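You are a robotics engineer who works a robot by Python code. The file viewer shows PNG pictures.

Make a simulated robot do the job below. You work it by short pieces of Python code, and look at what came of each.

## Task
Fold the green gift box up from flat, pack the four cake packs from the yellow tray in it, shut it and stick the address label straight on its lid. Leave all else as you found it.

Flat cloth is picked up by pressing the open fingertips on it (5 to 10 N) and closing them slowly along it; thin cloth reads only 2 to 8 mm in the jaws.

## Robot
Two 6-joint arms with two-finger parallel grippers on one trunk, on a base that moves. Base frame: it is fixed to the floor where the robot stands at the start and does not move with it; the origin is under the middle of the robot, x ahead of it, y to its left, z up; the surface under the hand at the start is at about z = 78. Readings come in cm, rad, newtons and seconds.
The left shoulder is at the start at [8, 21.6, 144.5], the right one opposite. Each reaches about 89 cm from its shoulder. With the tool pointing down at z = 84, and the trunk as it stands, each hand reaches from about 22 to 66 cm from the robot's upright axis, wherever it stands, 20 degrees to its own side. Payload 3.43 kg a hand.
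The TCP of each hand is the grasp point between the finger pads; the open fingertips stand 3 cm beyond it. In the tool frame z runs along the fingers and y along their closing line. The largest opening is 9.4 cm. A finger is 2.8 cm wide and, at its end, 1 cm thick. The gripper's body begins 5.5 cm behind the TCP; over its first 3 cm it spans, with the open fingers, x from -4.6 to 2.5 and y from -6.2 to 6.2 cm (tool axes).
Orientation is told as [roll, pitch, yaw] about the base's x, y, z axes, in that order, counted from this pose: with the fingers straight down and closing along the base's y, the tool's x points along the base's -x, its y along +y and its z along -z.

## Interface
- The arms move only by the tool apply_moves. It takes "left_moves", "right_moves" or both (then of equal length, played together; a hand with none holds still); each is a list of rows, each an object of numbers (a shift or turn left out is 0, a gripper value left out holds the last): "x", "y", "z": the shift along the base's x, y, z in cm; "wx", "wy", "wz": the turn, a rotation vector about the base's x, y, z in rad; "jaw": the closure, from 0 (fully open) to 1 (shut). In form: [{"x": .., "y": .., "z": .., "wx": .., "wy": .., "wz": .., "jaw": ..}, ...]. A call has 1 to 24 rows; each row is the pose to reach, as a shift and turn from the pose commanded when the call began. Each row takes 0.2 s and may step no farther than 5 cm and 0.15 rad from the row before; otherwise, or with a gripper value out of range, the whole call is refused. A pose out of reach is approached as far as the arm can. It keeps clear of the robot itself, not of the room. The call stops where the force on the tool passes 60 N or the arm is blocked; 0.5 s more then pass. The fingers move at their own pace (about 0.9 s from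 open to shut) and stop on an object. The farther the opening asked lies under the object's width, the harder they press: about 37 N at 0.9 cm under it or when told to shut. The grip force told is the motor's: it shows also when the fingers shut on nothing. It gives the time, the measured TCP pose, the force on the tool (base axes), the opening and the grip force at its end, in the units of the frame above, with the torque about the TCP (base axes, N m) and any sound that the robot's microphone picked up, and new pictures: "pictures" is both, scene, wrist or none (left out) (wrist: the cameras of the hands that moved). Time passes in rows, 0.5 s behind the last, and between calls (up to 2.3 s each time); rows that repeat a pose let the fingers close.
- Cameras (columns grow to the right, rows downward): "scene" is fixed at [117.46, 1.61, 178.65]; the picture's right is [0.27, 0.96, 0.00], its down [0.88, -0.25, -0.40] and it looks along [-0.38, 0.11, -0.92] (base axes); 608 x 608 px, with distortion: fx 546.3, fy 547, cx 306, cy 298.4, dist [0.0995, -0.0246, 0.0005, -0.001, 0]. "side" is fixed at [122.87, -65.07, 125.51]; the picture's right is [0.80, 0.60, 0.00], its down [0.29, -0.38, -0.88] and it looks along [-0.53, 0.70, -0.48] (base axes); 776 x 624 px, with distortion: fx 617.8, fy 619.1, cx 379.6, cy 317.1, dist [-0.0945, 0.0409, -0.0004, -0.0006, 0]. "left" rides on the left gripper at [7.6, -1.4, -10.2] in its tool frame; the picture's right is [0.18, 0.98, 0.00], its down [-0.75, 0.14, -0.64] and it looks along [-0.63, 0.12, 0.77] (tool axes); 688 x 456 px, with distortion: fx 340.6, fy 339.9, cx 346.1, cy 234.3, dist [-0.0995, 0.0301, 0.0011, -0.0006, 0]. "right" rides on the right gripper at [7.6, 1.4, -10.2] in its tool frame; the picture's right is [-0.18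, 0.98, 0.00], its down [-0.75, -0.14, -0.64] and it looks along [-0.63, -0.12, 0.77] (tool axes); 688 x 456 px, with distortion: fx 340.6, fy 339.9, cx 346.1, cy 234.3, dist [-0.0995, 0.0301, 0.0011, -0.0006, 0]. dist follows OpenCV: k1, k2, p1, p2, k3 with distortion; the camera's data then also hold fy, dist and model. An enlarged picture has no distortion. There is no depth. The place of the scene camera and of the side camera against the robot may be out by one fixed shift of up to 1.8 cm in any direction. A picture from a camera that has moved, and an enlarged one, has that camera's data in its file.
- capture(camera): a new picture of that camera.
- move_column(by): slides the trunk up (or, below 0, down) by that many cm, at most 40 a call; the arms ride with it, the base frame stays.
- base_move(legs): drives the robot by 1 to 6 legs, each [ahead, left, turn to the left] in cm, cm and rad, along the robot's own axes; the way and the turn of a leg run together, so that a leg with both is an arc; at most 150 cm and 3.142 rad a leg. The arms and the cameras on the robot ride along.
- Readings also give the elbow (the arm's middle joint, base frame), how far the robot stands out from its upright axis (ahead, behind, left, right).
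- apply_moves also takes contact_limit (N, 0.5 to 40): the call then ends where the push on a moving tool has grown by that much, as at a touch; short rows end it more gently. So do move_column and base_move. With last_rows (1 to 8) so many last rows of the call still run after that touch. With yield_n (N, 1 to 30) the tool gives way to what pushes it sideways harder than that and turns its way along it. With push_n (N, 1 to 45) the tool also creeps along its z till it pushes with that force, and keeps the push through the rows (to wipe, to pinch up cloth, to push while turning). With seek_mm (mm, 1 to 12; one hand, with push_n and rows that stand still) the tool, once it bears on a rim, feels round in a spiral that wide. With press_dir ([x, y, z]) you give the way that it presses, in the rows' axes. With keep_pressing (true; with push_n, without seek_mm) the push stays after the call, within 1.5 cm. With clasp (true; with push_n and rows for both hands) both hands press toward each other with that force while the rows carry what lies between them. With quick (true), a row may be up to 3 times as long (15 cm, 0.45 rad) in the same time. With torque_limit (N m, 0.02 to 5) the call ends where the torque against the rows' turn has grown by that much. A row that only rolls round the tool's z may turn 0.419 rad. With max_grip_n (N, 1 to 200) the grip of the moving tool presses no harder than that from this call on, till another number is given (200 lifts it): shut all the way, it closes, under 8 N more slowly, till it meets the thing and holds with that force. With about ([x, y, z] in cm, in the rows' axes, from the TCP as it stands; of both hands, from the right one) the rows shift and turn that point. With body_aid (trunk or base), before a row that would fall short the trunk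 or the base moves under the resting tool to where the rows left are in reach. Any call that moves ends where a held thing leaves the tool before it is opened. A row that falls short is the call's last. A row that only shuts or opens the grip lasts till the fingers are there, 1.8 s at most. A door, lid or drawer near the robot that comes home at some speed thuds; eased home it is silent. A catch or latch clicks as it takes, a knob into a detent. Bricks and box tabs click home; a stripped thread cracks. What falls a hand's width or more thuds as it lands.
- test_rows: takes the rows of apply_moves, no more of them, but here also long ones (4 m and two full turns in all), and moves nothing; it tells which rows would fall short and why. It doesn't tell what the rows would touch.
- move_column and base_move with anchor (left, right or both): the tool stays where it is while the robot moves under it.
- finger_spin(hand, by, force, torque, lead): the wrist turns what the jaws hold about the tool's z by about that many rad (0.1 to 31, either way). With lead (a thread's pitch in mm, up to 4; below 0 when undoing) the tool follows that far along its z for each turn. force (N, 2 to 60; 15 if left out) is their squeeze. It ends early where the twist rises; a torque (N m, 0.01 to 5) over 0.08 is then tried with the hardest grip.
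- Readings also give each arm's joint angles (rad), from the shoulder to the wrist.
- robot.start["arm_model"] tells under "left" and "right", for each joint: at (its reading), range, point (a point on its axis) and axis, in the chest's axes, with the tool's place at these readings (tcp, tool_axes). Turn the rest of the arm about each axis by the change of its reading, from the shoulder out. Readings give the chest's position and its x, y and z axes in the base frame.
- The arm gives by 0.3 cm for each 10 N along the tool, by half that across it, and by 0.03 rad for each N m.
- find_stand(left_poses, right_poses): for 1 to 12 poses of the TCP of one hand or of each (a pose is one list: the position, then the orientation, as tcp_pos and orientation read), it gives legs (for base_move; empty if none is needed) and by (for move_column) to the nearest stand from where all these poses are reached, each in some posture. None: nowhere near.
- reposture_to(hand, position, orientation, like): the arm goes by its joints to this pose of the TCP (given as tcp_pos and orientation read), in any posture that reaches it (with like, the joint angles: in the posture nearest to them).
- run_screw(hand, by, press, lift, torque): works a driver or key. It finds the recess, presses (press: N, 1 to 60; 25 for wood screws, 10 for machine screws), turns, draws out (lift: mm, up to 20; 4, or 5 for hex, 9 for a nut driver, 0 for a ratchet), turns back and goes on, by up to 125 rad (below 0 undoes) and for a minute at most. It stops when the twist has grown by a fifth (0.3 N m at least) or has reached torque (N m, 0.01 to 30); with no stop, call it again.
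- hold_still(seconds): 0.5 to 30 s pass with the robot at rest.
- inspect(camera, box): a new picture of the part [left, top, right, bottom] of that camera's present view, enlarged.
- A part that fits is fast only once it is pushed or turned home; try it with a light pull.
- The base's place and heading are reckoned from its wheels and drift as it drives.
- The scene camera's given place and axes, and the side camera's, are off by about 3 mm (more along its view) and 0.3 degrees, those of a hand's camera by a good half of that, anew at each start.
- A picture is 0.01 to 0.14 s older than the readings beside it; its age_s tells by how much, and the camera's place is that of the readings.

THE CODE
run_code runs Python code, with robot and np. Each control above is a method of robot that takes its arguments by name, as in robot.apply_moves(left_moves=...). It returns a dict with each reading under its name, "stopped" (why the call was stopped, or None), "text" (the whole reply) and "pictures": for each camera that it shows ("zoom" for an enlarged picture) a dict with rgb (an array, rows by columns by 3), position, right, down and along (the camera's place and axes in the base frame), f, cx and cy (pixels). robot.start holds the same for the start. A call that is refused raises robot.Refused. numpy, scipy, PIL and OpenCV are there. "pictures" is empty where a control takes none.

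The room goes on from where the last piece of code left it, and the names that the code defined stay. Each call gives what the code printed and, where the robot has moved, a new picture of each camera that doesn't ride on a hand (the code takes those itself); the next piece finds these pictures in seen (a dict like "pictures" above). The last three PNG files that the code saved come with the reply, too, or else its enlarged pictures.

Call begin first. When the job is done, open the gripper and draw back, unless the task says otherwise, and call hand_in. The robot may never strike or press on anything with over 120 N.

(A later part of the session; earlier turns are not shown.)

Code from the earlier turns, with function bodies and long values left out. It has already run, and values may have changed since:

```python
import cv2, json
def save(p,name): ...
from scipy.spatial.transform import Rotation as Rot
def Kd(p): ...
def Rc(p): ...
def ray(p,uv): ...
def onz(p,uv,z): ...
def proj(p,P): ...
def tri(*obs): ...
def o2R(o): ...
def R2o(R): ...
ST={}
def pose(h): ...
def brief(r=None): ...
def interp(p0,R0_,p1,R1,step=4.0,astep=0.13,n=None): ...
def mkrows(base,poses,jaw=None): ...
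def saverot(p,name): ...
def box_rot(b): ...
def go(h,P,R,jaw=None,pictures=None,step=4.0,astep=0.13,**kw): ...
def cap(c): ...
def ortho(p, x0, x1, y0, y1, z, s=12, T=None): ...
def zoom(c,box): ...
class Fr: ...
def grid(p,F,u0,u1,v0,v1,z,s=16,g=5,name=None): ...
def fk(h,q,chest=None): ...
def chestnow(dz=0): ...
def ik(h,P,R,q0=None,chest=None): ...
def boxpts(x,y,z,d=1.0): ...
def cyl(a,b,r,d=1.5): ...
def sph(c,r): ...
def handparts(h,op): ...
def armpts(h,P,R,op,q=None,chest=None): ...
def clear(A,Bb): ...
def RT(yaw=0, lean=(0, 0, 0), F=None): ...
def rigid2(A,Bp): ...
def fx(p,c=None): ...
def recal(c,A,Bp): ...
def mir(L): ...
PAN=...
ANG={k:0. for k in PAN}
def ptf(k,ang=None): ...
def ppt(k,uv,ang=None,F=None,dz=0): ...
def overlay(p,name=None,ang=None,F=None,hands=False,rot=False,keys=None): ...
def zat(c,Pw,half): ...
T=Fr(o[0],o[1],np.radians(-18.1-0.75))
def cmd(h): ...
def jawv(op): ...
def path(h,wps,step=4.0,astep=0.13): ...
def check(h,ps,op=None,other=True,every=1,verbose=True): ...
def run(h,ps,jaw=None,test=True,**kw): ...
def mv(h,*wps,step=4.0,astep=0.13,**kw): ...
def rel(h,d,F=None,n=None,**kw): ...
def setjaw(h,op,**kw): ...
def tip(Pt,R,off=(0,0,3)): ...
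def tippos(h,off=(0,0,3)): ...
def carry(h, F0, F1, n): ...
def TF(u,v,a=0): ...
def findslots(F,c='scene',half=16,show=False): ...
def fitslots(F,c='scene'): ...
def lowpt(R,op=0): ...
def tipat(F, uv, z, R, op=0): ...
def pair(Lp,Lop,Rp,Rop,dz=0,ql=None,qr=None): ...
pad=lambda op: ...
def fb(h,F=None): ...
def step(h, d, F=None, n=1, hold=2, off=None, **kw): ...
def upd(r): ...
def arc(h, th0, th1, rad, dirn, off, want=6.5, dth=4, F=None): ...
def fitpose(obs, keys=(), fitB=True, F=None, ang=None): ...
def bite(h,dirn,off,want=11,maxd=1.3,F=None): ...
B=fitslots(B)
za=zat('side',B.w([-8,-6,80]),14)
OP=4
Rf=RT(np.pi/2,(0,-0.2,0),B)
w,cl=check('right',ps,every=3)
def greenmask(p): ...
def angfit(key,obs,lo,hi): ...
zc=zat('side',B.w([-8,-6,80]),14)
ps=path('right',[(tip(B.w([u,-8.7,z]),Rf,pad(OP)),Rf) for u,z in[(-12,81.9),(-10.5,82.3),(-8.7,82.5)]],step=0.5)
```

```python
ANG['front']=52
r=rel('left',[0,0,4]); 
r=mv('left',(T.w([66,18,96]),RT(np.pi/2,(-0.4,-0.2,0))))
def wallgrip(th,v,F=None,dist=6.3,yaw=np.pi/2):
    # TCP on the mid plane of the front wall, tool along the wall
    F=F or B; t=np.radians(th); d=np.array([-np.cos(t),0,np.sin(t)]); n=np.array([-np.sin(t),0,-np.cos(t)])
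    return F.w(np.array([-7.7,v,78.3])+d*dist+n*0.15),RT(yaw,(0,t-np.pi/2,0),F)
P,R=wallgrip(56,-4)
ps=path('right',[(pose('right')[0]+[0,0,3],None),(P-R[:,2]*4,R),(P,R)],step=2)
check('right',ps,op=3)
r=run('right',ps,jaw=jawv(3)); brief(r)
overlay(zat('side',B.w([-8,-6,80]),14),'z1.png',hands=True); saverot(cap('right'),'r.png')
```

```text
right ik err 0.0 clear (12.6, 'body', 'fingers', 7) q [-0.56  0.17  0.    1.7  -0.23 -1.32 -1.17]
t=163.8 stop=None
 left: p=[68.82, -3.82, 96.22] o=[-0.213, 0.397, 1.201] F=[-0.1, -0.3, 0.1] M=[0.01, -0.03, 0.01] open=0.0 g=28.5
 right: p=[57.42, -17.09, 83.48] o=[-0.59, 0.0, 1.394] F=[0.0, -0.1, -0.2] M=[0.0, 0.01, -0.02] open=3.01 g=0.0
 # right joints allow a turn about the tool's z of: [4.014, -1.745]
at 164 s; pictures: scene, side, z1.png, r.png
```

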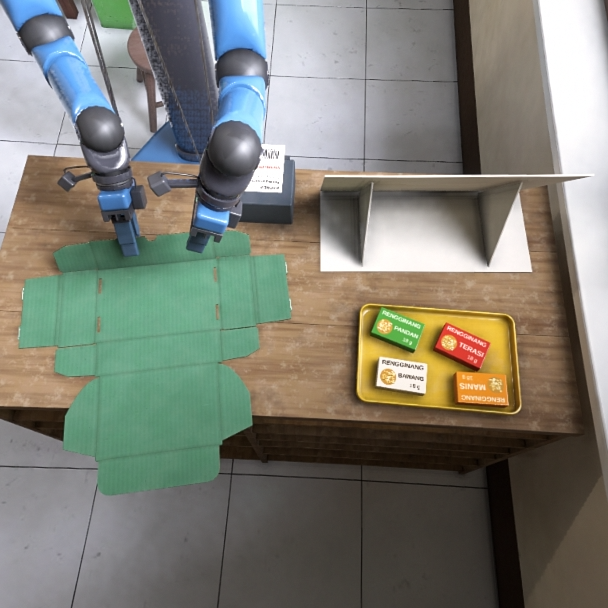

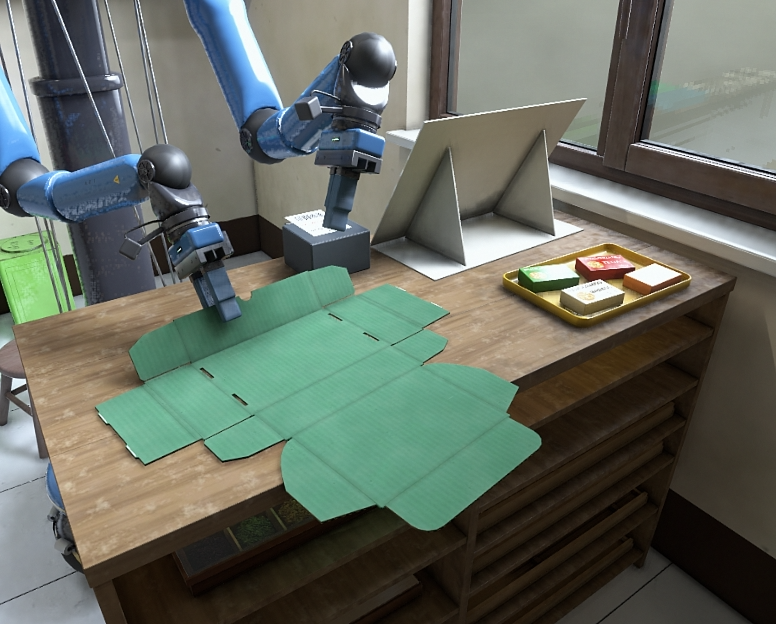

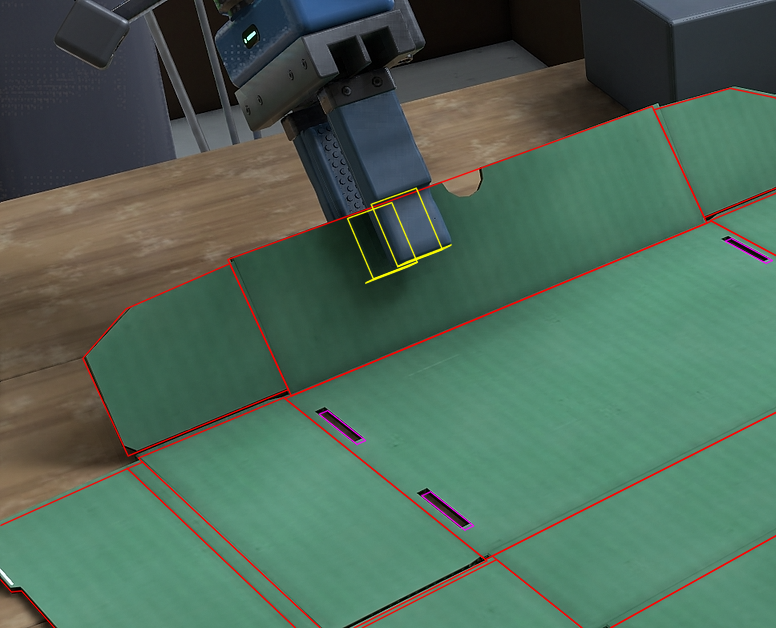

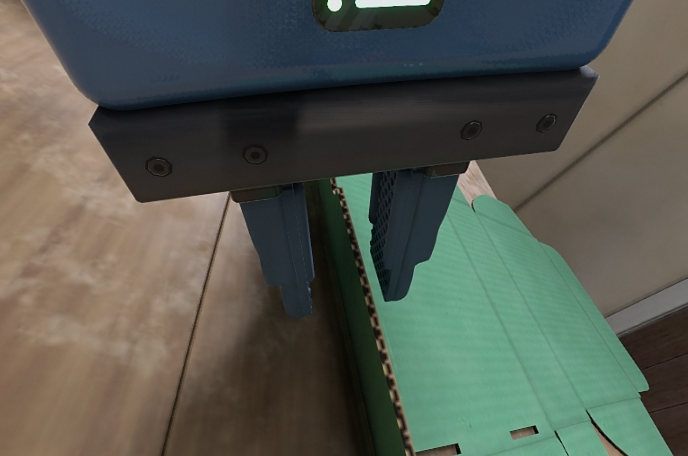

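```python
P,R=wallgrip(55,-4,dist=5.7)
r=mv('right',(P,R)); r=setjaw('right',0,max_grip_n=30); brief(r)
def rotabout(h,Pw,axis,ang,n=None):
    P,R=cmd(h); axis=np.array(axis,float)/np.linalg.norm(axis); n=n or int(np.ceil(abs(ang)/0.08))
    out=[]
    for i in range(1,n+1):
        Q=Rot.from_rotvec(axis*ang*i/n).as_matrix(); out.append((Pw+Q@(P-Pw),Q@R))
    return out
r=run('right',rotabout('right',B.w([-7.7,0,78.2]),B.R[:,1],np.radians(15))); print(fb('right'),ST['right_moment'])
B1=TF(66,-7,0); r=run('right',carry('right',B,B1,10)); print(fb('right'),r['stopped'])
B2=TF(56,-8,0); ps=carry('right',B1,B2,8); check('right',ps,every=4); r=run('right',ps); brief(r)
B=fitslots(B2); ANG['front']=70
overlay(zat('side',B.w([0,0,80]),22),'z1.png',hands=True);
```

```text
t=166.3 stop=None
 left: p=[69.0, -3.67, 96.17] o=[-0.213, 0.397, 1.202] F=[0.08, -0.09, -0.16] M=[-0.02, -0.01, 0.05] open=0.0 g=28.6
 right: p=[57.92, -17.09, 82.87] o=[-0.619, 0.003, 1.4] F=[0.05, -0.04, 0.37] M=[-0.02, 0.0, 0.01] open=0.69 g=30.1
 # right joints allow a turn about the tool's z of: [4.014, -1.745]
[0.33 0.46 0.3 ] [-0.09, -0.09, -0.08]
[-0.69  0.49  0.2 ] None
right ik err 0.0 clear (23.4, 'wrist', 'cam', 0) q [-0.38 -0.19  0.    2.17 -0.13 -1.65 -1.22]
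t=172.0 stop=None
 left: p=[68.97, -3.66, 96.19] o=[-0.213, 0.397, 1.201] F=[-0.5, -0.4, -0.6] M=[0.0, -0.01, 0.0] open=0.0 g=28.7
 right: p=[40.7, -25.59, 83.79] o=[-0.354, 0.0, 1.245] F=[0.1, 0.0, 0.1] M=[-0.06, -0.05, 0.03] open=0.68 g=29.7
 # right joints allow a turn about the tool's z of: [4.189, -1.745]
slots 4 res 0.13 T [55.88 -7.94] ang 0.05
at 172 s; pictures: scene, side, z1.png
```

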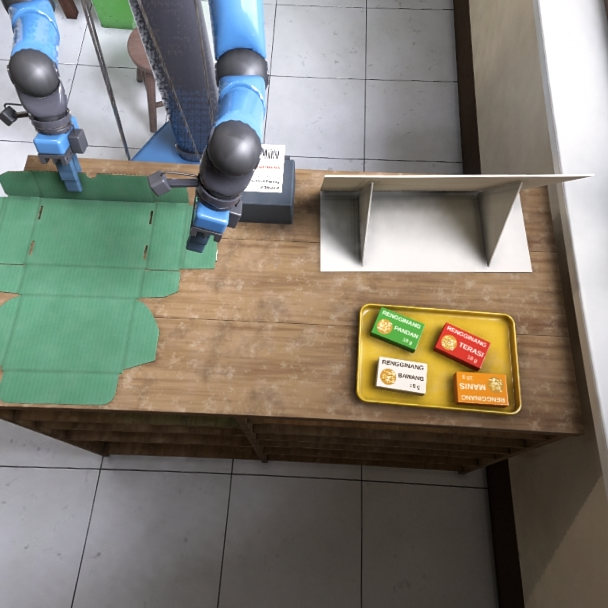

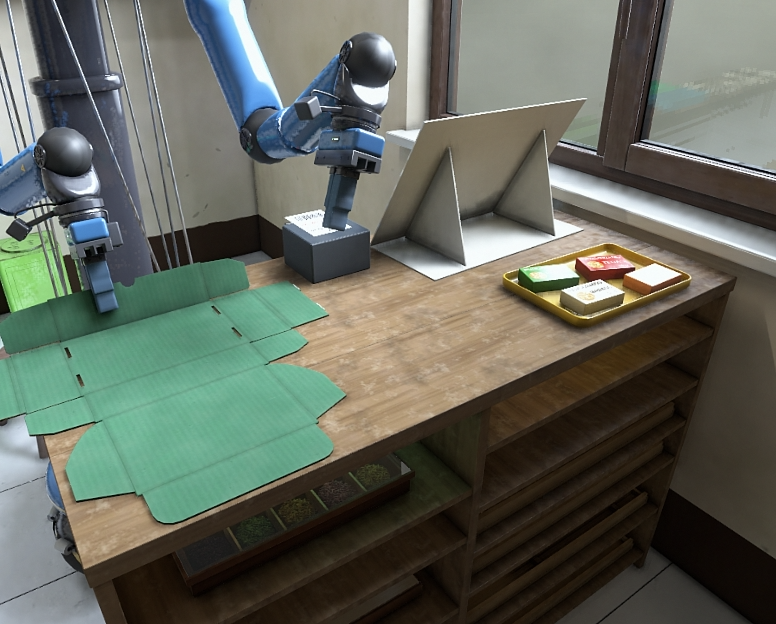

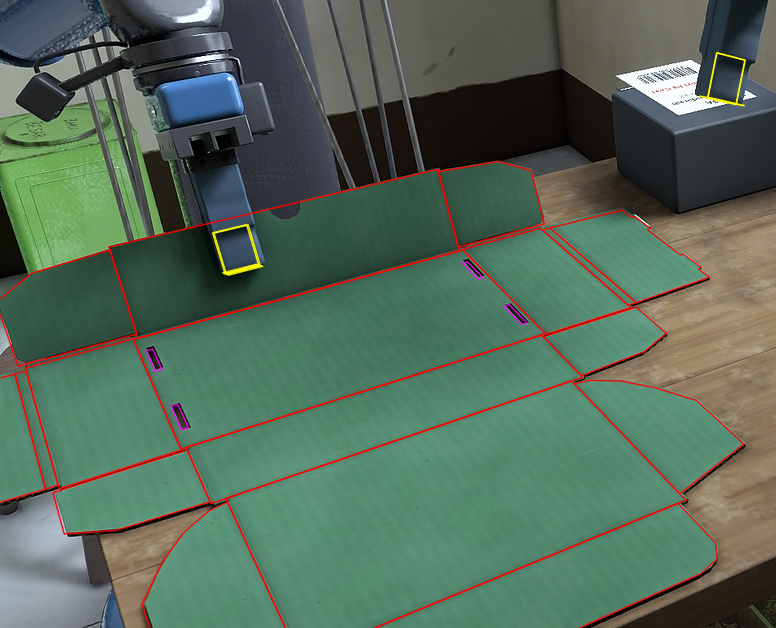

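```python
B=TF(55.95,-7.97,0)
HF=B.w([-7.7,0,78.2])
ps=rotabout('right',HF,B.R[:,1],np.radians(55))
for dz in(8,12,16,20):
    q=None;e=0
    for p in ps: q,ee=ik('right',*p,q,chestnow(dz)); e=max(e,ee)
    print(dz,round(e,2),q)
z=robot.inspect(camera='right',box=[260,100,440,220])['pictures']['zoom']; saverot(z,'z0.png')
```

```text
8 0.91 [-0.2   0.49  0.    0.92  0.13 -2.01 -1.35]
12 0.0 [-0.2   0.53  0.    0.76  0.12 -1.88 -1.37]
16 0.11 [-0.2   0.73  0.    0.22  0.12 -1.54 -1.41]
20 2.05 [-0.2   0.69  0.    0.22  0.12 -1.43 -1.41]
at 172 s; pictures: z0.png
```

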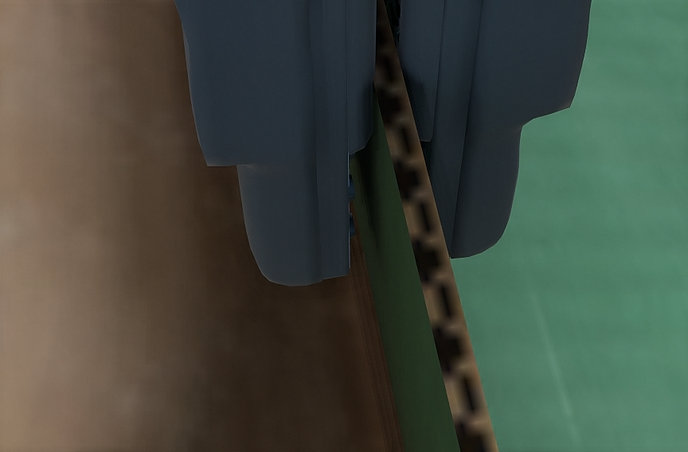

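```python
r=upd(robot.move_column(by=11,anchor='right')); brief(r)
def mom(h,Pw,axis):
    P,_=pose(h); return float((np.array(ST[h+'_moment'])+np.cross((P-Pw)/100,ST[h+'_contact_force']))@axis)
def toolang(h): d=-(B.R.T@pose(h)[1][:,2]); return np.degrees(np.arctan2(d[2],-d[0]))
for a in(20,15,15):
    ps=rotabout('right',HF,B.R[:,1],np.radians(a)); r=run('right',ps+[ps[-1]]*2); print(round(toolang('right'),1),fb('right'),round(mom('right',HF,B.R[:,1]),3),ST['right_opening'],r['stopped'])
r=upd(robot.hold_still(seconds=12)); print(fb('right'),mom('right',HF,B.R[:,1]))
ANG['front']=118
overlay(zat('side',B.w([-5,0,80]),16),'z0.png',hands=True);
ps=rotabout('right',HF,B.R[:,1],np.radians(-25)); r=run('right',ps+[ps[-1]]*2); print(round(toolang('right'),1),fb('right'),round(mom('right',HF,B.R[:,1]),3))
r=setjaw('right',3)
ANG['front']=90
overlay(zat('side',B.w([-5,0,80]),16),'z1.png',hands=True); overlay(cap('right'),'r.png',rot=True);
```

```text
t=174.3 stop=None
 left: p=[68.89, -3.65, 107.22] o=[-0.213, 0.397, 1.202] F=[0.2, -0.2, 0.0] M=[0.0, -0.01, 0.0] open=0.0 g=28.5
 right: p=[40.75, -25.5, 83.58] o=[-0.352, 0.0, 1.244] F=[-0.5, 0.0, 0.3] M=[-0.02, -0.09, 0.01] open=0.68 g=29.4
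89.7 [-0.56 -0.11  0.57] -0.197 0.69 None
104.4 [-0.05  0.17  0.96] -0.17 0.7 None
119.6 [1.05 0.02 3.27] -0.22 0.7 None
[1.26 0.98 3.08] -0.17234488315205246
94.9 [-0.03  0.16 -0.36] -0.032
at 193 s; pictures: scene, side, z0.png, z1.png, r.png
```

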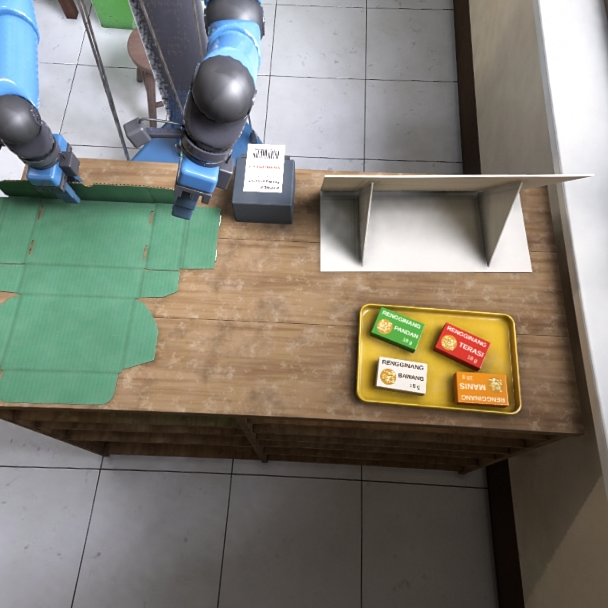

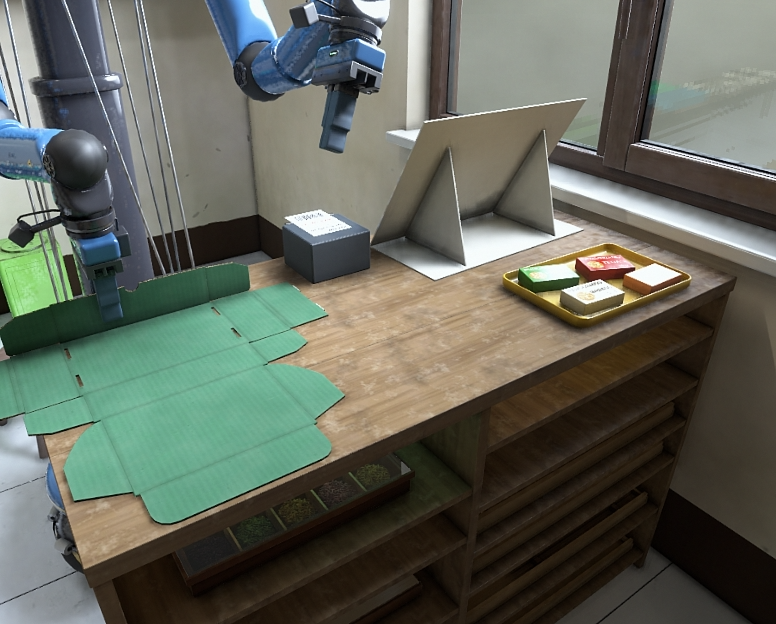

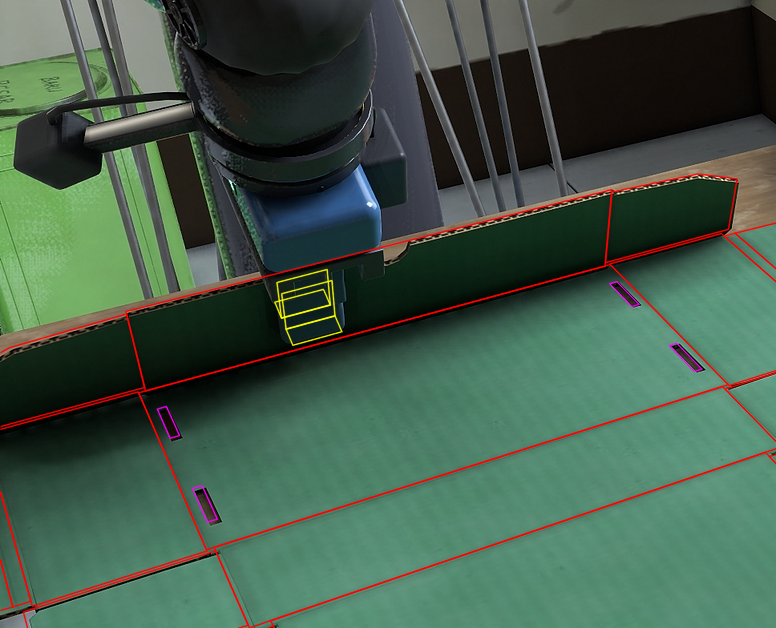

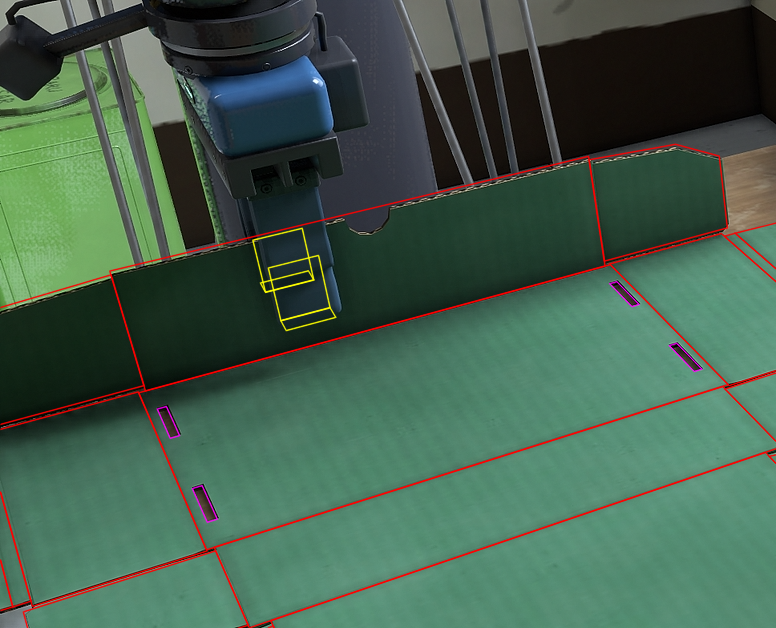

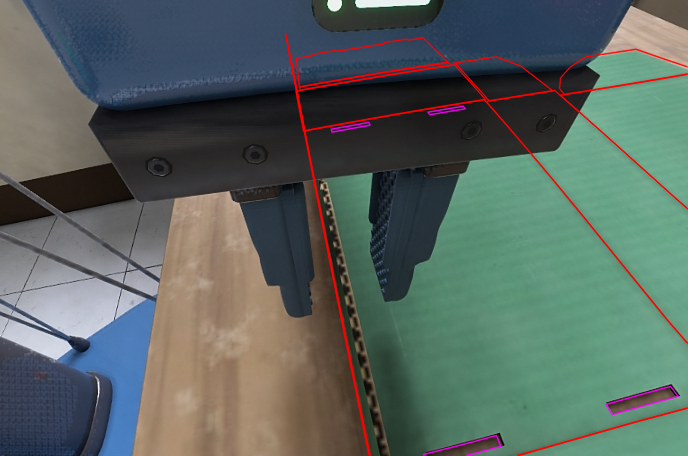

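```python
p=cap('right'); print(B.l(p['position']))
grid(p,B,-11,0,-13,-3,84.7,60,g=1,name='g0.png'); grid(p,B,-11,6,-13,0,78.3,40,g=1,name='g1.png')
def rod(th,F,dl=4,d=3.3,vt=-11.5,off=1.3,tilt=0.0):
    t=np.radians(th); l=np.radians(th+dl); e=lambda a:np.array([np.cos(a),0,np.sin(a)]); n=lambda a:np.array([-np.sin(a),0,np.cos(a)])
    C=np.array([7.7,vt,78.15])+6.5*e(t)+d*e(l)-off*n(l)
    z=np.array([0,1.,0]); x=e(t); R=np.c_[x,np.cross(z,x),z]
    R=F.R@Rot.from_rotvec([-tilt,0,0]).as_matrix()@R
    return tip(F.w(C),R),R
Bn=TF(52,-9,np.radians(-25))
Rh=RT(0,(0,-0.42,0),Bn); Lp=(tipat(Bn,(-2,0),78.3,Rh,9.4),Rh)
for dz in(-15,-19):
  for q0 in([-0.5,0.6,0,0.8,1.5,-1.6,0],[-0.5,0.6,0,0.8,-1.5,-1.6,0],[-0.5,0.6,0,0.8,-1.5,-1.6,2]):
    for th in(-8,60,118):
        print(dz,th,pair(Lp,9.4,rod(th,Bn),0,dz,ql=[-.5,0,0,2,0,-1.6,0],qr=q0))
```

```text
[ -7.65 -11.52  94.51]
-15 -8 err 0.00 6.47 clear (18.4, 'fingers', 'fingers') ql [-0.73  0.1   0.    1.91 -0.12 -1.61  0.26] qr [ 0.58  0.28  0.    1.09  1.41 -1.59 -3.  ] lowL {'body': 85.5, 'cam': 85.2, 'wrist': 90.9, 'fore': 85.8}
-15 60 err 0.00 0.00 clear (15.5, 'fingers', 'fingers') ql [-0.73  0.1   0.    1.91 -0.12 -1.61  0.26] qr [ 0.6   0.23  0.    1.3   1.56 -1.73  2.05] lowL {'body': 85.5, 'cam': 85.2, 'wrist': 90.9, 'fore': 85.8}
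-15 118 err 0.00 0.00 clear (7.8, 'body', 'fingers') ql [-0.73  0.1   0.    1.91 -0.12 -1.61  0.26] qr [ 0.64 -0.05  0.    1.67  1.58 -1.77  1.14] lowL {'body': 85.5, 'cam': 85.2, 'wrist': 90.9, 'fore': 85.8}
-15 -8 err 0.00 0.19 clear (18.4, 'fingers', 'fingers') ql [-0.73  0.1   0.    1.91 -0.12 -1.61  0.26] qr [ 0.59  0.65  0.    0.22 -1.67  1.67 -0.56] lowL {'body': 85.5, 'cam': 85.2, 'wrist': 90.9, 'fore': 85.8}
-15 60 err 0.00 0.00 clear (15.5, 'fingers', 'fingers') ql [-0.73  0.1   0.    1.91 -0.12 -1.61  0.26] qr [ 0.6   0.23  0.    1.3  -1.58  1.73 -1.09] lowL {'body': 85.5, 'cam': 85.2, 'wrist': 90.9, 'fore': 85.8}
-15 118 err 0.00 0.00 clear (7.8, 'body', 'fingers') ql [-0.73  0.1   0.    1.91 -0.12 -1.61  0.26] qr [ 0.64 -0.05  0.    1.67 -1.56  1.77 -2.  ] lowL {'body': 85.5, 'cam': 85.2, 'wrist': 90.9, 'fore': 85.8}
-15 -8 err 0.00 0.19 clear (18.4, 'fingers', 'fingers') ql [-0.73  0.1   0.    1.91 -0.12 -1.61  0.26] qr [ 0.59  0.65  0.    0.22 -1.67  1.67 -0.56] lowL {'body': 85.5, 'cam': 85.2, 'wrist': 90.9, 'fore': 85.8}
-15 60 err 0.00 0.00 clear (15.5, 'fingers', 'fingers') ql [-0.73  0.1   0.    1.91 -0.12 -1.61  0.26] qr [ 0.6   0.23  0.    1.3  -1.58  1.73 -1.09] lowL {'body': 85.5, 'cam': 85.2, 'wrist': 90.9, 'fore': 85.8}
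-15 118 err 0.00 0.00 clear (7.8, 'body', 'fingers') ql [-0.73  0.1   0.    1.91 -0.12 -1.61  0.26] qr [ 0.64 -0.05  0.    1.67  1.58 -1.77  1.14] lowL {'body': 85.5, 'cam': 85.2, 'wrist': 90.9, 'fore': 85.8}
-19 -8 err 0.00 4.50 clear (18.4, 'fingers', 'fingers') ql [-0.73  0.15  0.    1.99 -0.12 -1.73  0.25] qr [ 0.59  0.3   0.    1.13  1.46 -1.64 -3.  ] lowL {'body': 85.5, 'cam': 85.2, 'wrist': 90.9, 'fore': 82.4}
-19 60 err 0.00 0.00 clear (15.5, 'fingers', 'fingers') ql [-0.73  0.15  0.    1.99 -0.12 -1.73  0.25] qr [ 0.6   0.22  0.    1.44  1.58 -1.73  2.18] lowL {'body': 85.5, 'cam': 85.2, 'wrist': 90.9, 'fore': 82.4}
-19 118 err 0.00 0.00 clear (7.8, 'body', 'fingers') ql [-0.73  0.15  0.    1.99 -0.12 -1.73  0.25] qr [ 0.64 -0.05  0.    1.8   1.61 -1.77  1.27] lowL {'body': 85.5, 'cam': 85.2, 'wrist': 90.9, 'fore': 82.4}
-19 -8 err 0.00 0.00 clear (18.4, 'fingers', 'fingers') ql [-0.73  0.15  0.    1.99 -0.12 -1.73  0.25] qr [ 0.59  0.44  0.    0.77 -1.62  1.71 -0.23] lowL {'body': 85.5, 'cam': 85.2, 'wrist': 90.9, 'fore': 82.4}
-19 60 err 0.00 0.00 clear (15.5, 'fingers', 'fingers') ql [-0.73  0.15  0.    1.99 -0.12 -1.73  0.25] qr [ 0.6   0.22  0.    1.44 -1.56  1.73 -0.96] lowL {'body': 85.5, 'cam': 85.2, 'wrist': 90.9, 'fore': 82.4}
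-19 118 err 0.00 0.00 clear (7.8, 'body', 'fingers') ql [-0.73  0.15  0.    1.99 -0.12 -1.73  0.25] qr [ 0.64 -0.05  0.    1.8  -1.53  1.77 -1.88] lowL {'body': 85.5, 'cam': 85.2, 'wrist': 90.9, 'fore': 82.4}
-19 -8 err 0.00 0.00 clear (18.4, 'fingers', 'fingers') ql [-0.73  0.15  0.    1.99 -0.12 -1.73  0.25] qr [ 0.59  0.44  0.    0.77 -1.62  1.71 -0.23] lowL {'body': 85.5, 'cam': 85.2, 'wrist': 90.9, 'fore': 82.4}
-19 60 err 0.00 0.00 clear (15.5, 'fingers', 'fingers') ql [-0.73  0.15  0.    1.99 -0.12 -1.73  0.25] qr [ 0.6   0.22  0.    1.44 -1.56  1.73 -0.96] lowL {'body': 85.5, 'cam': 85.2, 'wrist': 90.9, 'fore': 82.4}
-19 118 err 0.00 0.00 clear (7.8, 'body', 'fingers') ql [-0.73  0.15  0.    1.99 -0.12 -1.73  0.25] qr [ 0.64 -0.05  0.    1.8   1.61 -1.77  1.27] lowL {'body': 85.5, 'cam': 85.2, 'wrist': 90.9, 'fore': 82.4}
at 193 s; pictures: g0.png, g1.png
```

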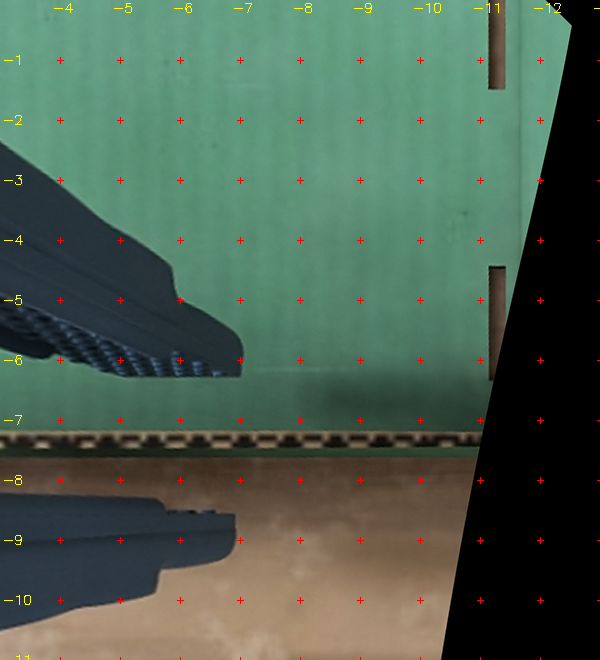

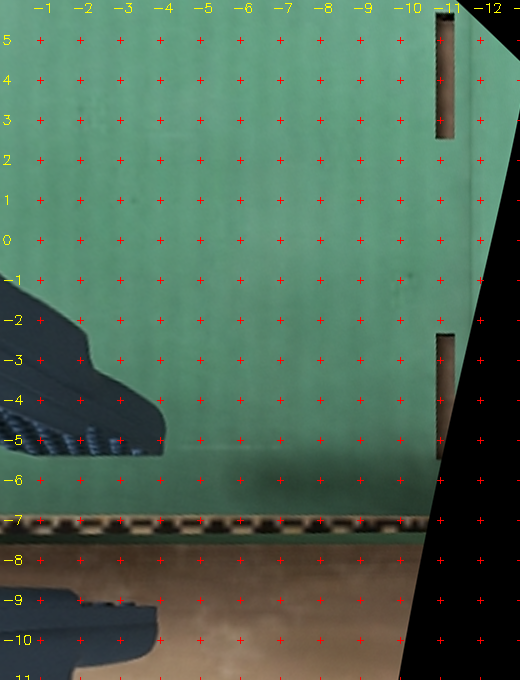

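```python
ENV={'table':((37.6,92.4),(-24.3,86),(0,78)),'printer':((33,51.8),(20.3,32.8),(78,87.6)),'tray':((69,92),(42,77),(78,82))}
for i in range(9): ENV[f'board{i}']=((43+i*1.8,63),(38.5,81),(78+3*i,81+3*i))
def envclear(D,skip=('fingers',)):
    best=(1e9,)
    for k,v in D.items():
        L=T.l(v)
        for n,b in ENV.items():
            if k in skip and n=='table': continue
            b=np.array(b); d=np.linalg.norm(np.maximum(0,np.maximum(b[:,0]-L,L-b[:,1])),axis=1).min()
            if d<best[0]: best=(round(float(d),1),k,n)
    return best
def panelpts(keys=None,ang=None,F=None,d=0.8):
    D={}
    for k in (keys or PAN):
        o=np.array(PAN[k][3],np.float32); lo,hi=o.min(0),o.max(0)
        G=np.stack(np.meshgrid(np.linspace(lo[0],hi[0],int((hi[0]-lo[0])/d)+2),np.linspace(lo[1],hi[1],int((hi[1]-lo[1])/d)+2)),-1).reshape(-1,2)
        m=[cv2.pointPolygonTest(o,(float(a),float(b)),True)>-0.02 for a,b in G]
        E=np.concatenate([np.linspace(a,b,int(np.linalg.norm(b-a)/d)+2) for a,b in zip(o,np.roll(o,-1,0))])
        D[k]=ppt(k,np.r_[G[m],E],ang,F,-0.15)
    return D
def check(h,ps,op=None,other=True,every=1,verbose=True,dz=0,box=True,q=None):
    worst=0; cl=(1e9,); ev=(1e9,); bx=(1e9,); fg=(1e9,); o='left' if h=='right' else 'right'; ch=chestnow(dz)
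    O=armpts(o,*pose(o),ST[o+'_opening'],ST[o+'_joint angles']) if other else None
    BP=panelpts() if box else None
    for i,(P,R) in enumerate(ps):
        q,e=ik(h,P,R,q,ch); worst=max(worst,e)
        if i%every==0 or i==len(ps)-1:
            A=armpts(h,P,R,ST[h+'_opening'] if op is None else op,q,ch)
            if other: cl=min(cl,clear(A,O)+(i,))
            ev=min(ev,envclear(A)+(i,))
            if box:
                fg=min(fg,clear({'f':A.pop('fingers')},BP)+(i,)); bx=min(bx,clear(A,BP)+(i,))
    if verbose: print(h,f'n={len(ps)} ik',round(worst,2),'| other',cl,'| env',ev,'| box',bx,'| fingers',fg,'| q',q)
    return worst,cl,ev,bx,fg
# hinge lines sit at mid thickness; walls' mid planes at 7.55
ZH=78.15
for k,u in(('front',-7.55),('back',7.55)): PAN[k]=(PAN[k][0],(u,0),PAN[k][2],PAN[k][3])
ANG['front']=91
def wallgrip(th,v,F=None,dist=6.8,yaw=np.pi/2):
    F=F or B; t=np.radians(th); d=np.array([-np.cos(t),0,np.sin(t)])
    return F.w(np.array([-7.55,v,78.15])+d*dist),RT(yaw,(0,t-np.pi/2,0),F)
r=mv('right',wallgrip(89,-4)); r=setjaw('right',0); print(ST['right_opening'],fb('right'))
ps=carry('right',B,Bn,10); check('right',ps,every=3,box=False)
r=run('right',ps); r=setjaw('right',3); B=fitslots(Bn)
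r=rel('right',[0,0,5])
overlay(zat('side',B.w([8,0,80]),26),'z1.png',hands=True);
```

```text
0.58 [-0.03  0.03  0.07]
right n=10 ik 0.0 | other (23.6, 'wrist', 'elbow', 9) | env (12.3, 'body', 'table', 0) | box (1000000000.0,) | fingers (1000000000.0,) | q [-0.41 -0.09  0.    1.82 -0.02 -1.71 -0.72]
slots 4 res 0.14 T [52.11 -9.03] ang -24.56
at 200 s; pictures: scene, side, z1.png
```

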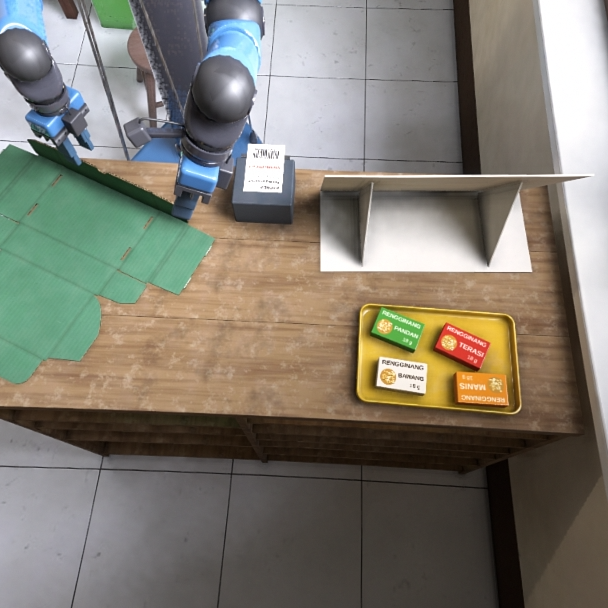

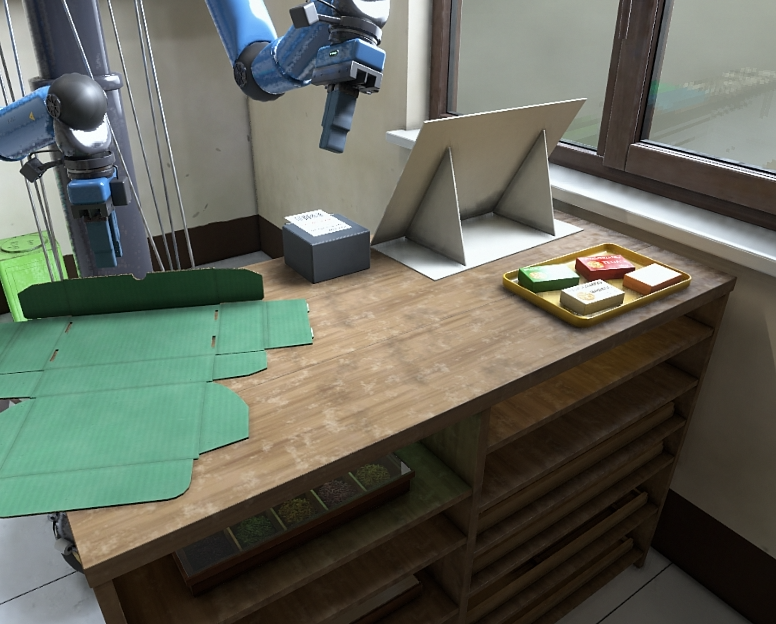

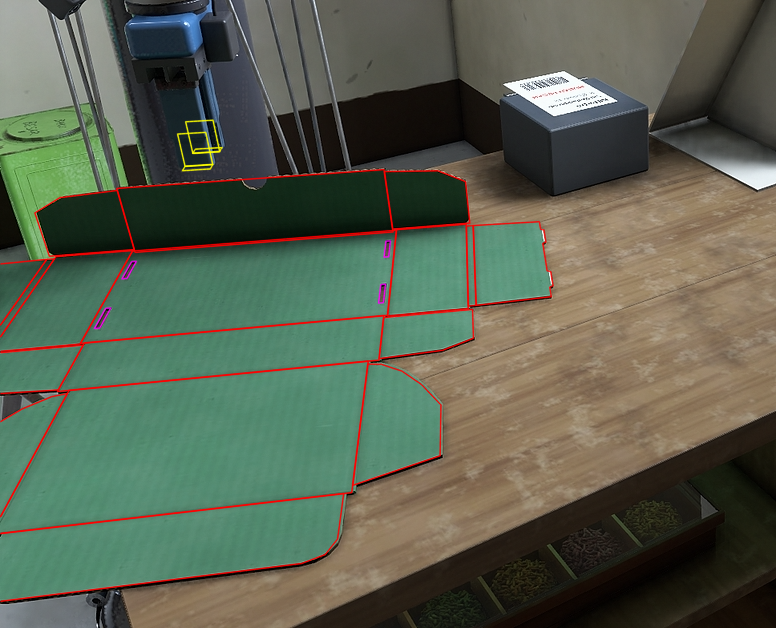

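```python
def rod(th,F=None,dl=4,d=3.3,vt=-11.5,off=1.35,tilt=0.12):
    F=F or B
    t=np.radians(th); l=np.radians(th+dl); e=lambda a:np.array([np.cos(a),0,np.sin(a)]); n=lambda a:np.array([-np.sin(a),0,np.cos(a)])
    C=np.array([7.55,vt,78.15])+6.6*e(t)+d*e(l)-off*n(l)
    R=RT(-np.pi/2,(np.pi/2-tilt,0,0),F)
    return tip(F.w(C),R),R
Pr,Rr=rod(0,dl=0,vt=-20,off=2.0)
wps=[(T.w([45,-30,94]),RT(0,(0,-0.1,0))),(T.w([50,-36,96]),RT(-1.3,(0.5,-0.1,0))),(Pr+[0,0,19],Rr)]
ps=path('right',wps); check('right',ps,every=3,op=0)
Rh=RT(0,(0,-0.42,0),B); PL=tipat(B,(-2,0),78.3,Rh,9.4)
psl=path('left',[(T.w([58,8,108]),RT(0,(0,-0.42,0))),(PL+[0,0,26],Rh)]); check('left',psl,every=3,op=9.4,other=False)
```

```text
right n=29 ik 1.95 | other (25.6, 'wrist', 'elbow', 0) | env (17.7, 'body', 'table', 0) | box (11.0, 'body', 'front', 0) | fingers (2.5, 'f', 'front', 0) | q [ 0.75  0.48  0.    0.82  1.36 -1.84  1.25]
left n=19 ik 0.7 | other (1000000000.0,) | env (15.4, 'elbow', 'printer', 12) | box (26.7, 'body', 'front', 18) | fingers (20.0, 'f', 'front', 18) | q [-0.74  0.25  0.    2.1  -0.13 -1.94  0.23]
at 200 s; pictures: none, as the robot has not moved
```

```python
def errs(h,ps,dz=0):
    q=None;out=[]
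    for p in ps: q,e=ik(h,*p,q,chestnow(dz)); out.append(round(e,1))
    return out
print(errs('right',ps),errs('left',psl))
wps=[(T.w([48,-26,93]),RT(0,(0,-0.3,0))),(T.w([56,-34,94]),RT(-1.4,(0.4,-0.3,0))),(Pr+[0,0,19],Rr)]
ps=path('right',wps); print(errs('right',ps)); w=check('right',ps,every=3,op=0)
psl=path('left',[(T.w([58,8,105]),RT(0,(0,-0.5,0))),(PL+[0,0,23],Rh)]); print(errs('left',psl))
if w[0]<0.2:
    r=run('right',ps,jaw=1.0); r=run('left',psl,jaw=0.0); brief(r)
```

```text
[0.0, 0.0, 0.0, 0.0, 0.0, 0.0, 0.0, 0.0, 0.0, 0.0, 0.0, 0.4, 0.9, 1.3, 1.6, 1.8, 1.9, 2.0, 1.9, 1.7, 1.5, 1.2, 0.6, 0.0, 0.0, 0.0, 0.0, 0.0, 0.0] [0.0, 0.0, 0.2, 0.4, 0.6, 0.7, 0.7, 0.6, 0.5, 0.3, 0.1, 0.0, 0.0, 0.0, 0.0, 0.0, 0.0, 0.0, 0.0]
[0.0, 0.0, 0.0, 0.0, 0.0, 0.0, 0.0, 0.0, 0.0, 0.0, 0.0, 0.0, 0.0, 0.0, 0.0, 0.0, 0.0, 0.0, 0.0, 0.0, 0.0, 0.0, 0.0, 0.0, 0.0, 0.0, 0.0, 0.0, 0.0, 0.0, 0.0]
right n=31 ik 0.0 | other (25.2, 'wrist', 'elbow', 0) | env (17.4, 'body', 'table', 0) | box (10.8, 'body', 'front', 0) | fingers (2.4, 'f', 'front', 0) | q [ 0.75  0.48  0.    0.82  1.36 -1.84  1.25]
[0.0, 0.0, 0.0, 0.0, 0.0, 0.0, 0.0, 0.0, 0.0, 0.0, 0.0, 0.0, 0.0, 0.0, 0.0, 0.0, 0.0, 0.0, 0.0]
t=211.3 stop=None
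 left: p=[44.6, -22.46, 104.3] o=[0.005, -0.42, -0.761] F=[-0.7, 1.3, 0.3] M=[0.01, 0.01, 0.01] open=9.35 g=0.1
 right: p=[43.89, -53.47, 95.26] o=[-0.001, 1.446, -2.335] F=[-0.4, 0.0, -0.5] M=[0.02, 0.02, -0.02] open=0.0 g=1.4
 # left joints allow a turn about the tool's z of: [3.142, -2.618]
at 211 s; pictures: scene, side
```

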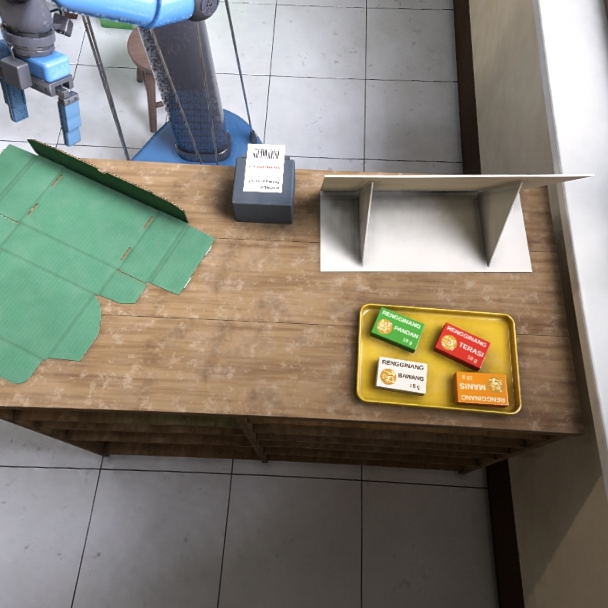

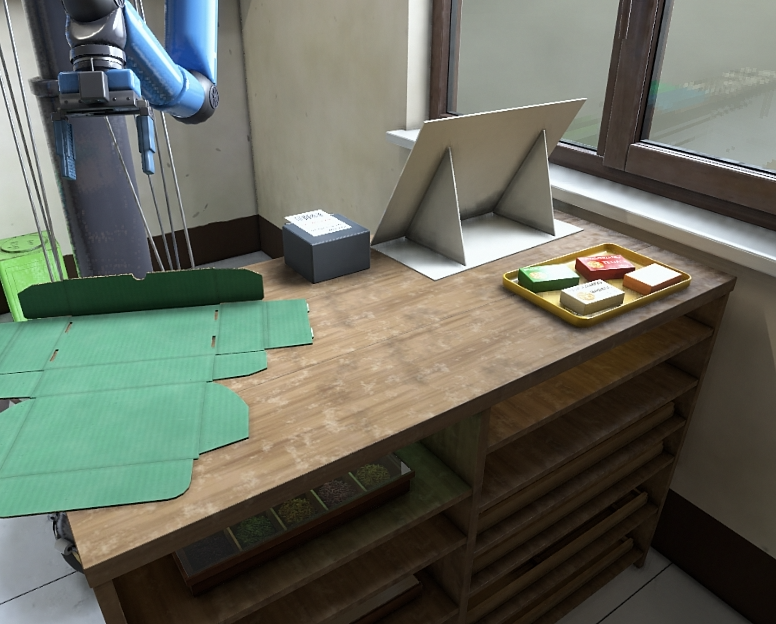

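```python
r=upd(robot.move_column(by=-15)); brief(r)
ps=path('left',[(PL+[0,0,0.7],Rh)],step=2); check('left',ps,every=2)
r=run('left',ps); r=rel('left',[0,0,-1.2],n=6,contact_limit=4); print(tippos('left',lowpt(Rh,9.4)[0]),fb('left'))
r=upd(robot.apply_moves(left_moves=[{}]*6,push_n=18,press_dir=[0,0,-1],keep_pressing=True)); print(fb('left'))
ps=path('right',[rod(0,dl=0,vt=-20,off=2.0),rod(0,dl=0,off=2.0)],step=2); check('right',ps)
r=run('right',ps[:-5]); 
overlay(cap('right'),'r.png',rot=True,hands=True); overlay(zat('side',B.w([0,0,84]),22),'z1.png',hands=True);
for th in(30,60,90,105,116):
    ANG['back']=th; ANG['lid']=5
    check('right',[rod(th)])
    print('   left vs box',clear(armpts('left',*pose('left'),9.4,ST['left_joint angles']),panelpts(['lid','tuck','dustL','dustR','back'])))
ANG['back']=0;ANG['lid']=0
```

```text
t=213.7 stop=None
 left: p=[44.54, -22.34, 89.37] o=[0.002, -0.422, -0.758] F=[0.3, 0.8, 0.6] M=[-0.04, 0.01, 0.05] open=9.35 g=0.1
 right: p=[43.9, -53.49, 80.36] o=[-0.007, 1.447, -2.337] F=[0.2, 0.9, 0.3] M=[-0.01, -0.03, 0.0] open=0.0 g=1.0
left n=4 ik 0.0 | other (22.5, 'body', 'elbow', 0) | env (7.9, 'cam', 'table', 3) | box (1.4, 'body', 'front', 3) | fingers (0.9, 'f', 'base', 3) | q [-0.74  0.11  0.    1.92 -0.12 -1.63  0.27]
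[ 40.83 -27.06  78.41] [-0.21 -0.06  1.6 ]
[-0.88  0.2  15.06]
right n=7 ik 0.0 | other (18.3, 'fingers', 'fingers', 6) | env (7.8, 'body', 'table', 6) | box (1.2, 'body', 'beR', 6) | fingers (0.3, 'f', 'dustR', 6) | q [ 0.58  0.48  0.    0.67  1.4  -1.65  1.14]
right n=1 ik 0.0 | other (17.7, 'fingers', 'fingers', 0) | env (8.4, 'body', 'table', 0) | box (1.6, 'body', 'beR', 0) | fingers (0.1, 'f', 'dustR', 0) | q [ 0.58  0.35  0.    1.09  1.43 -1.7   1.42]
   left vs box (8.7, 'fingers', 'back')
right n=1 ik 0.0 | other (15.7, 'fingers', 'fingers', 0) | env (9.4, 'body', 'table', 0) | box (2.9, 'body', 'beR', 0) | fingers (0.2, 'f', 'dustR', 0) | q [ 0.59  0.23  0.    1.39  1.46 -1.73  1.6 ]
   left vs box (8.6, 'fingers', 'back')
right n=1 ik 0.0 | other (12.0, 'fingers', 'fingers', 0) | env (9.8, 'body', 'table', 0) | box (3.4, 'body', 'dustR', 0) | fingers (0.1, 'f', 'dustR', 0) | q [ 0.61  0.09  0.    1.63  1.48 -1.76  1.7 ]
   left vs box (8.5, 'fingers', 'back')
right n=1 ik 0.0 | other (9.7, 'fingers', 'body', 0) | env (9.2, 'body', 'table', 0) | box (3.4, 'body', 'dustR', 0) | fingers (0.2, 'f', 'dustR', 0) | q [ 0.63  0.02  0.    1.71  1.48 -1.78  1.71]
   left vs box (5.4, 'body', 'lid')
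right n=1 ik 0.0 | other (8.1, 'fingers', 'body', 0) | env (8.3, 'body', 'table', 0) | box (3.4, 'body', 'dustR', 0) | fingers (0.2, 'f', 'dustR', 0) | q [ 0.64 -0.03  0.    1.75  1.48 -1.78  1.7 ]
   left vs box (1.2, 'wrist', 'tuck')
at 219 s; pictures: scene, side, r.png, z1.png
```

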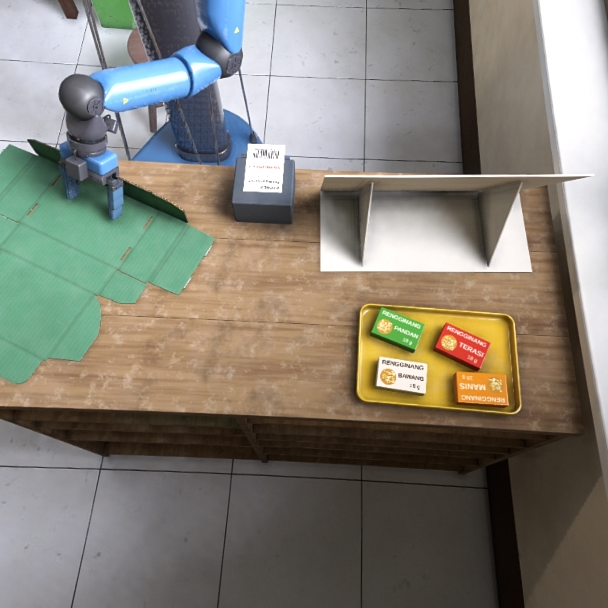

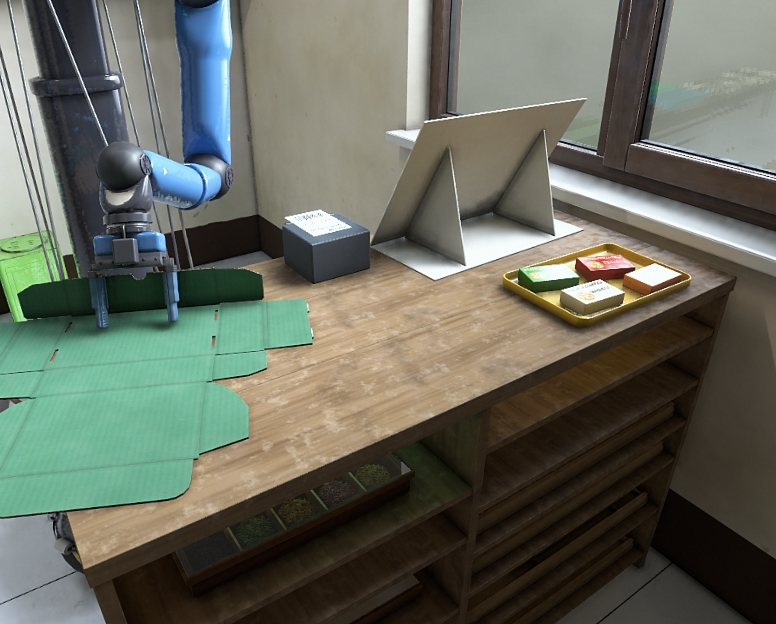

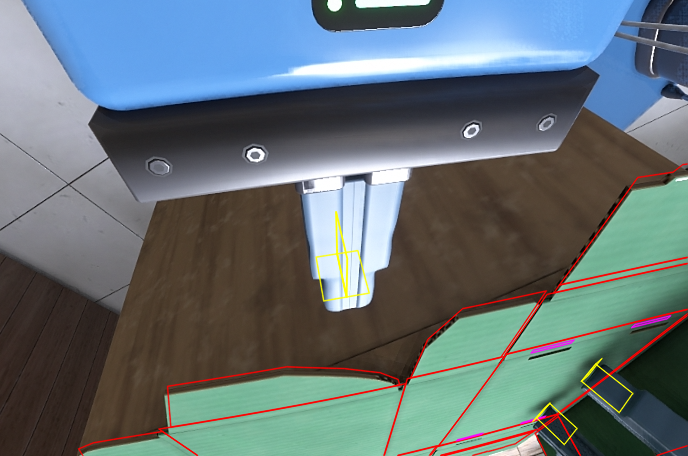

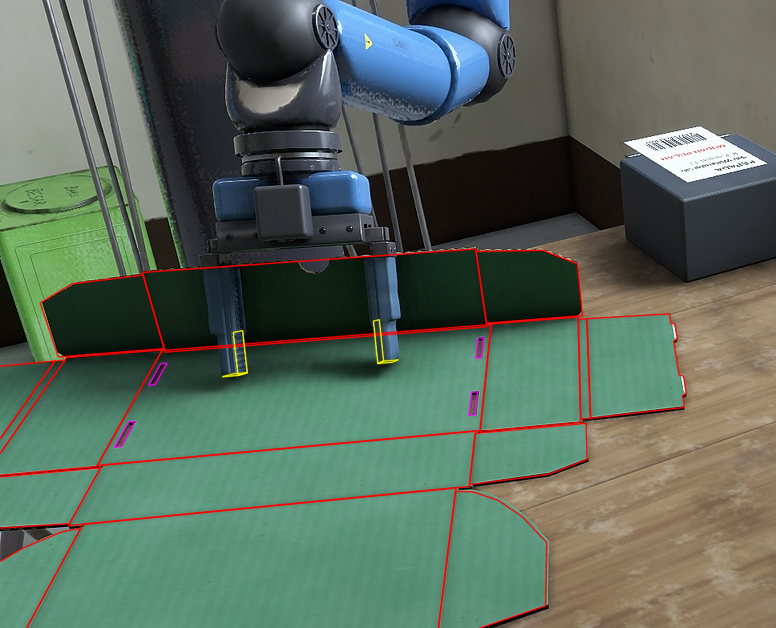

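```python
r=mv('right',rod(0,dl=0,vt=-19,off=2.7),step=2)
r=mv('right',rod(0,dl=0,off=2.7),step=1.5,contact_limit=3); print(r['stopped'],fb('right'))
if not r['stopped']:
    HB=B.w([7.55,0,78.15])
    for a0,a1 in((0,15),(15,35),(35,60)):
        ps=[rod(t) for t in np.arange(a0,a1+.1,2.5)]
        if a0==0: ps=path('right',[ps[0]],step=0.6)+ps[1:]
        r=run('right',ps+[ps[-1]]*2); print(a1,fb('right'),round(mom('right',HB,B.R[:,1]),3),r['stopped'],fb('left'))
    ANG['back']=60;ANG['lid']=4
overlay(cap('right'),'r.png',rot=True,hands=True); overlay(zat('side',B.w([5,0,88]),22),'z1.png',hands=True);
```

```text
None [-0.13  0.57  0.1 ]
15 [-2.52  0.92 -4.2 ] 0.331 None [-1.14  0.14 19.11]
35 [ 1.25 -0.15 -3.99] 0.386 None [-1.91 -0.34 19.35]
60 [ 2.01 -2.75 -3.9 ] 0.383 None [-2.1   0.26 19.15]
at 231 s; pictures: scene, side, r.png, z1.png
```

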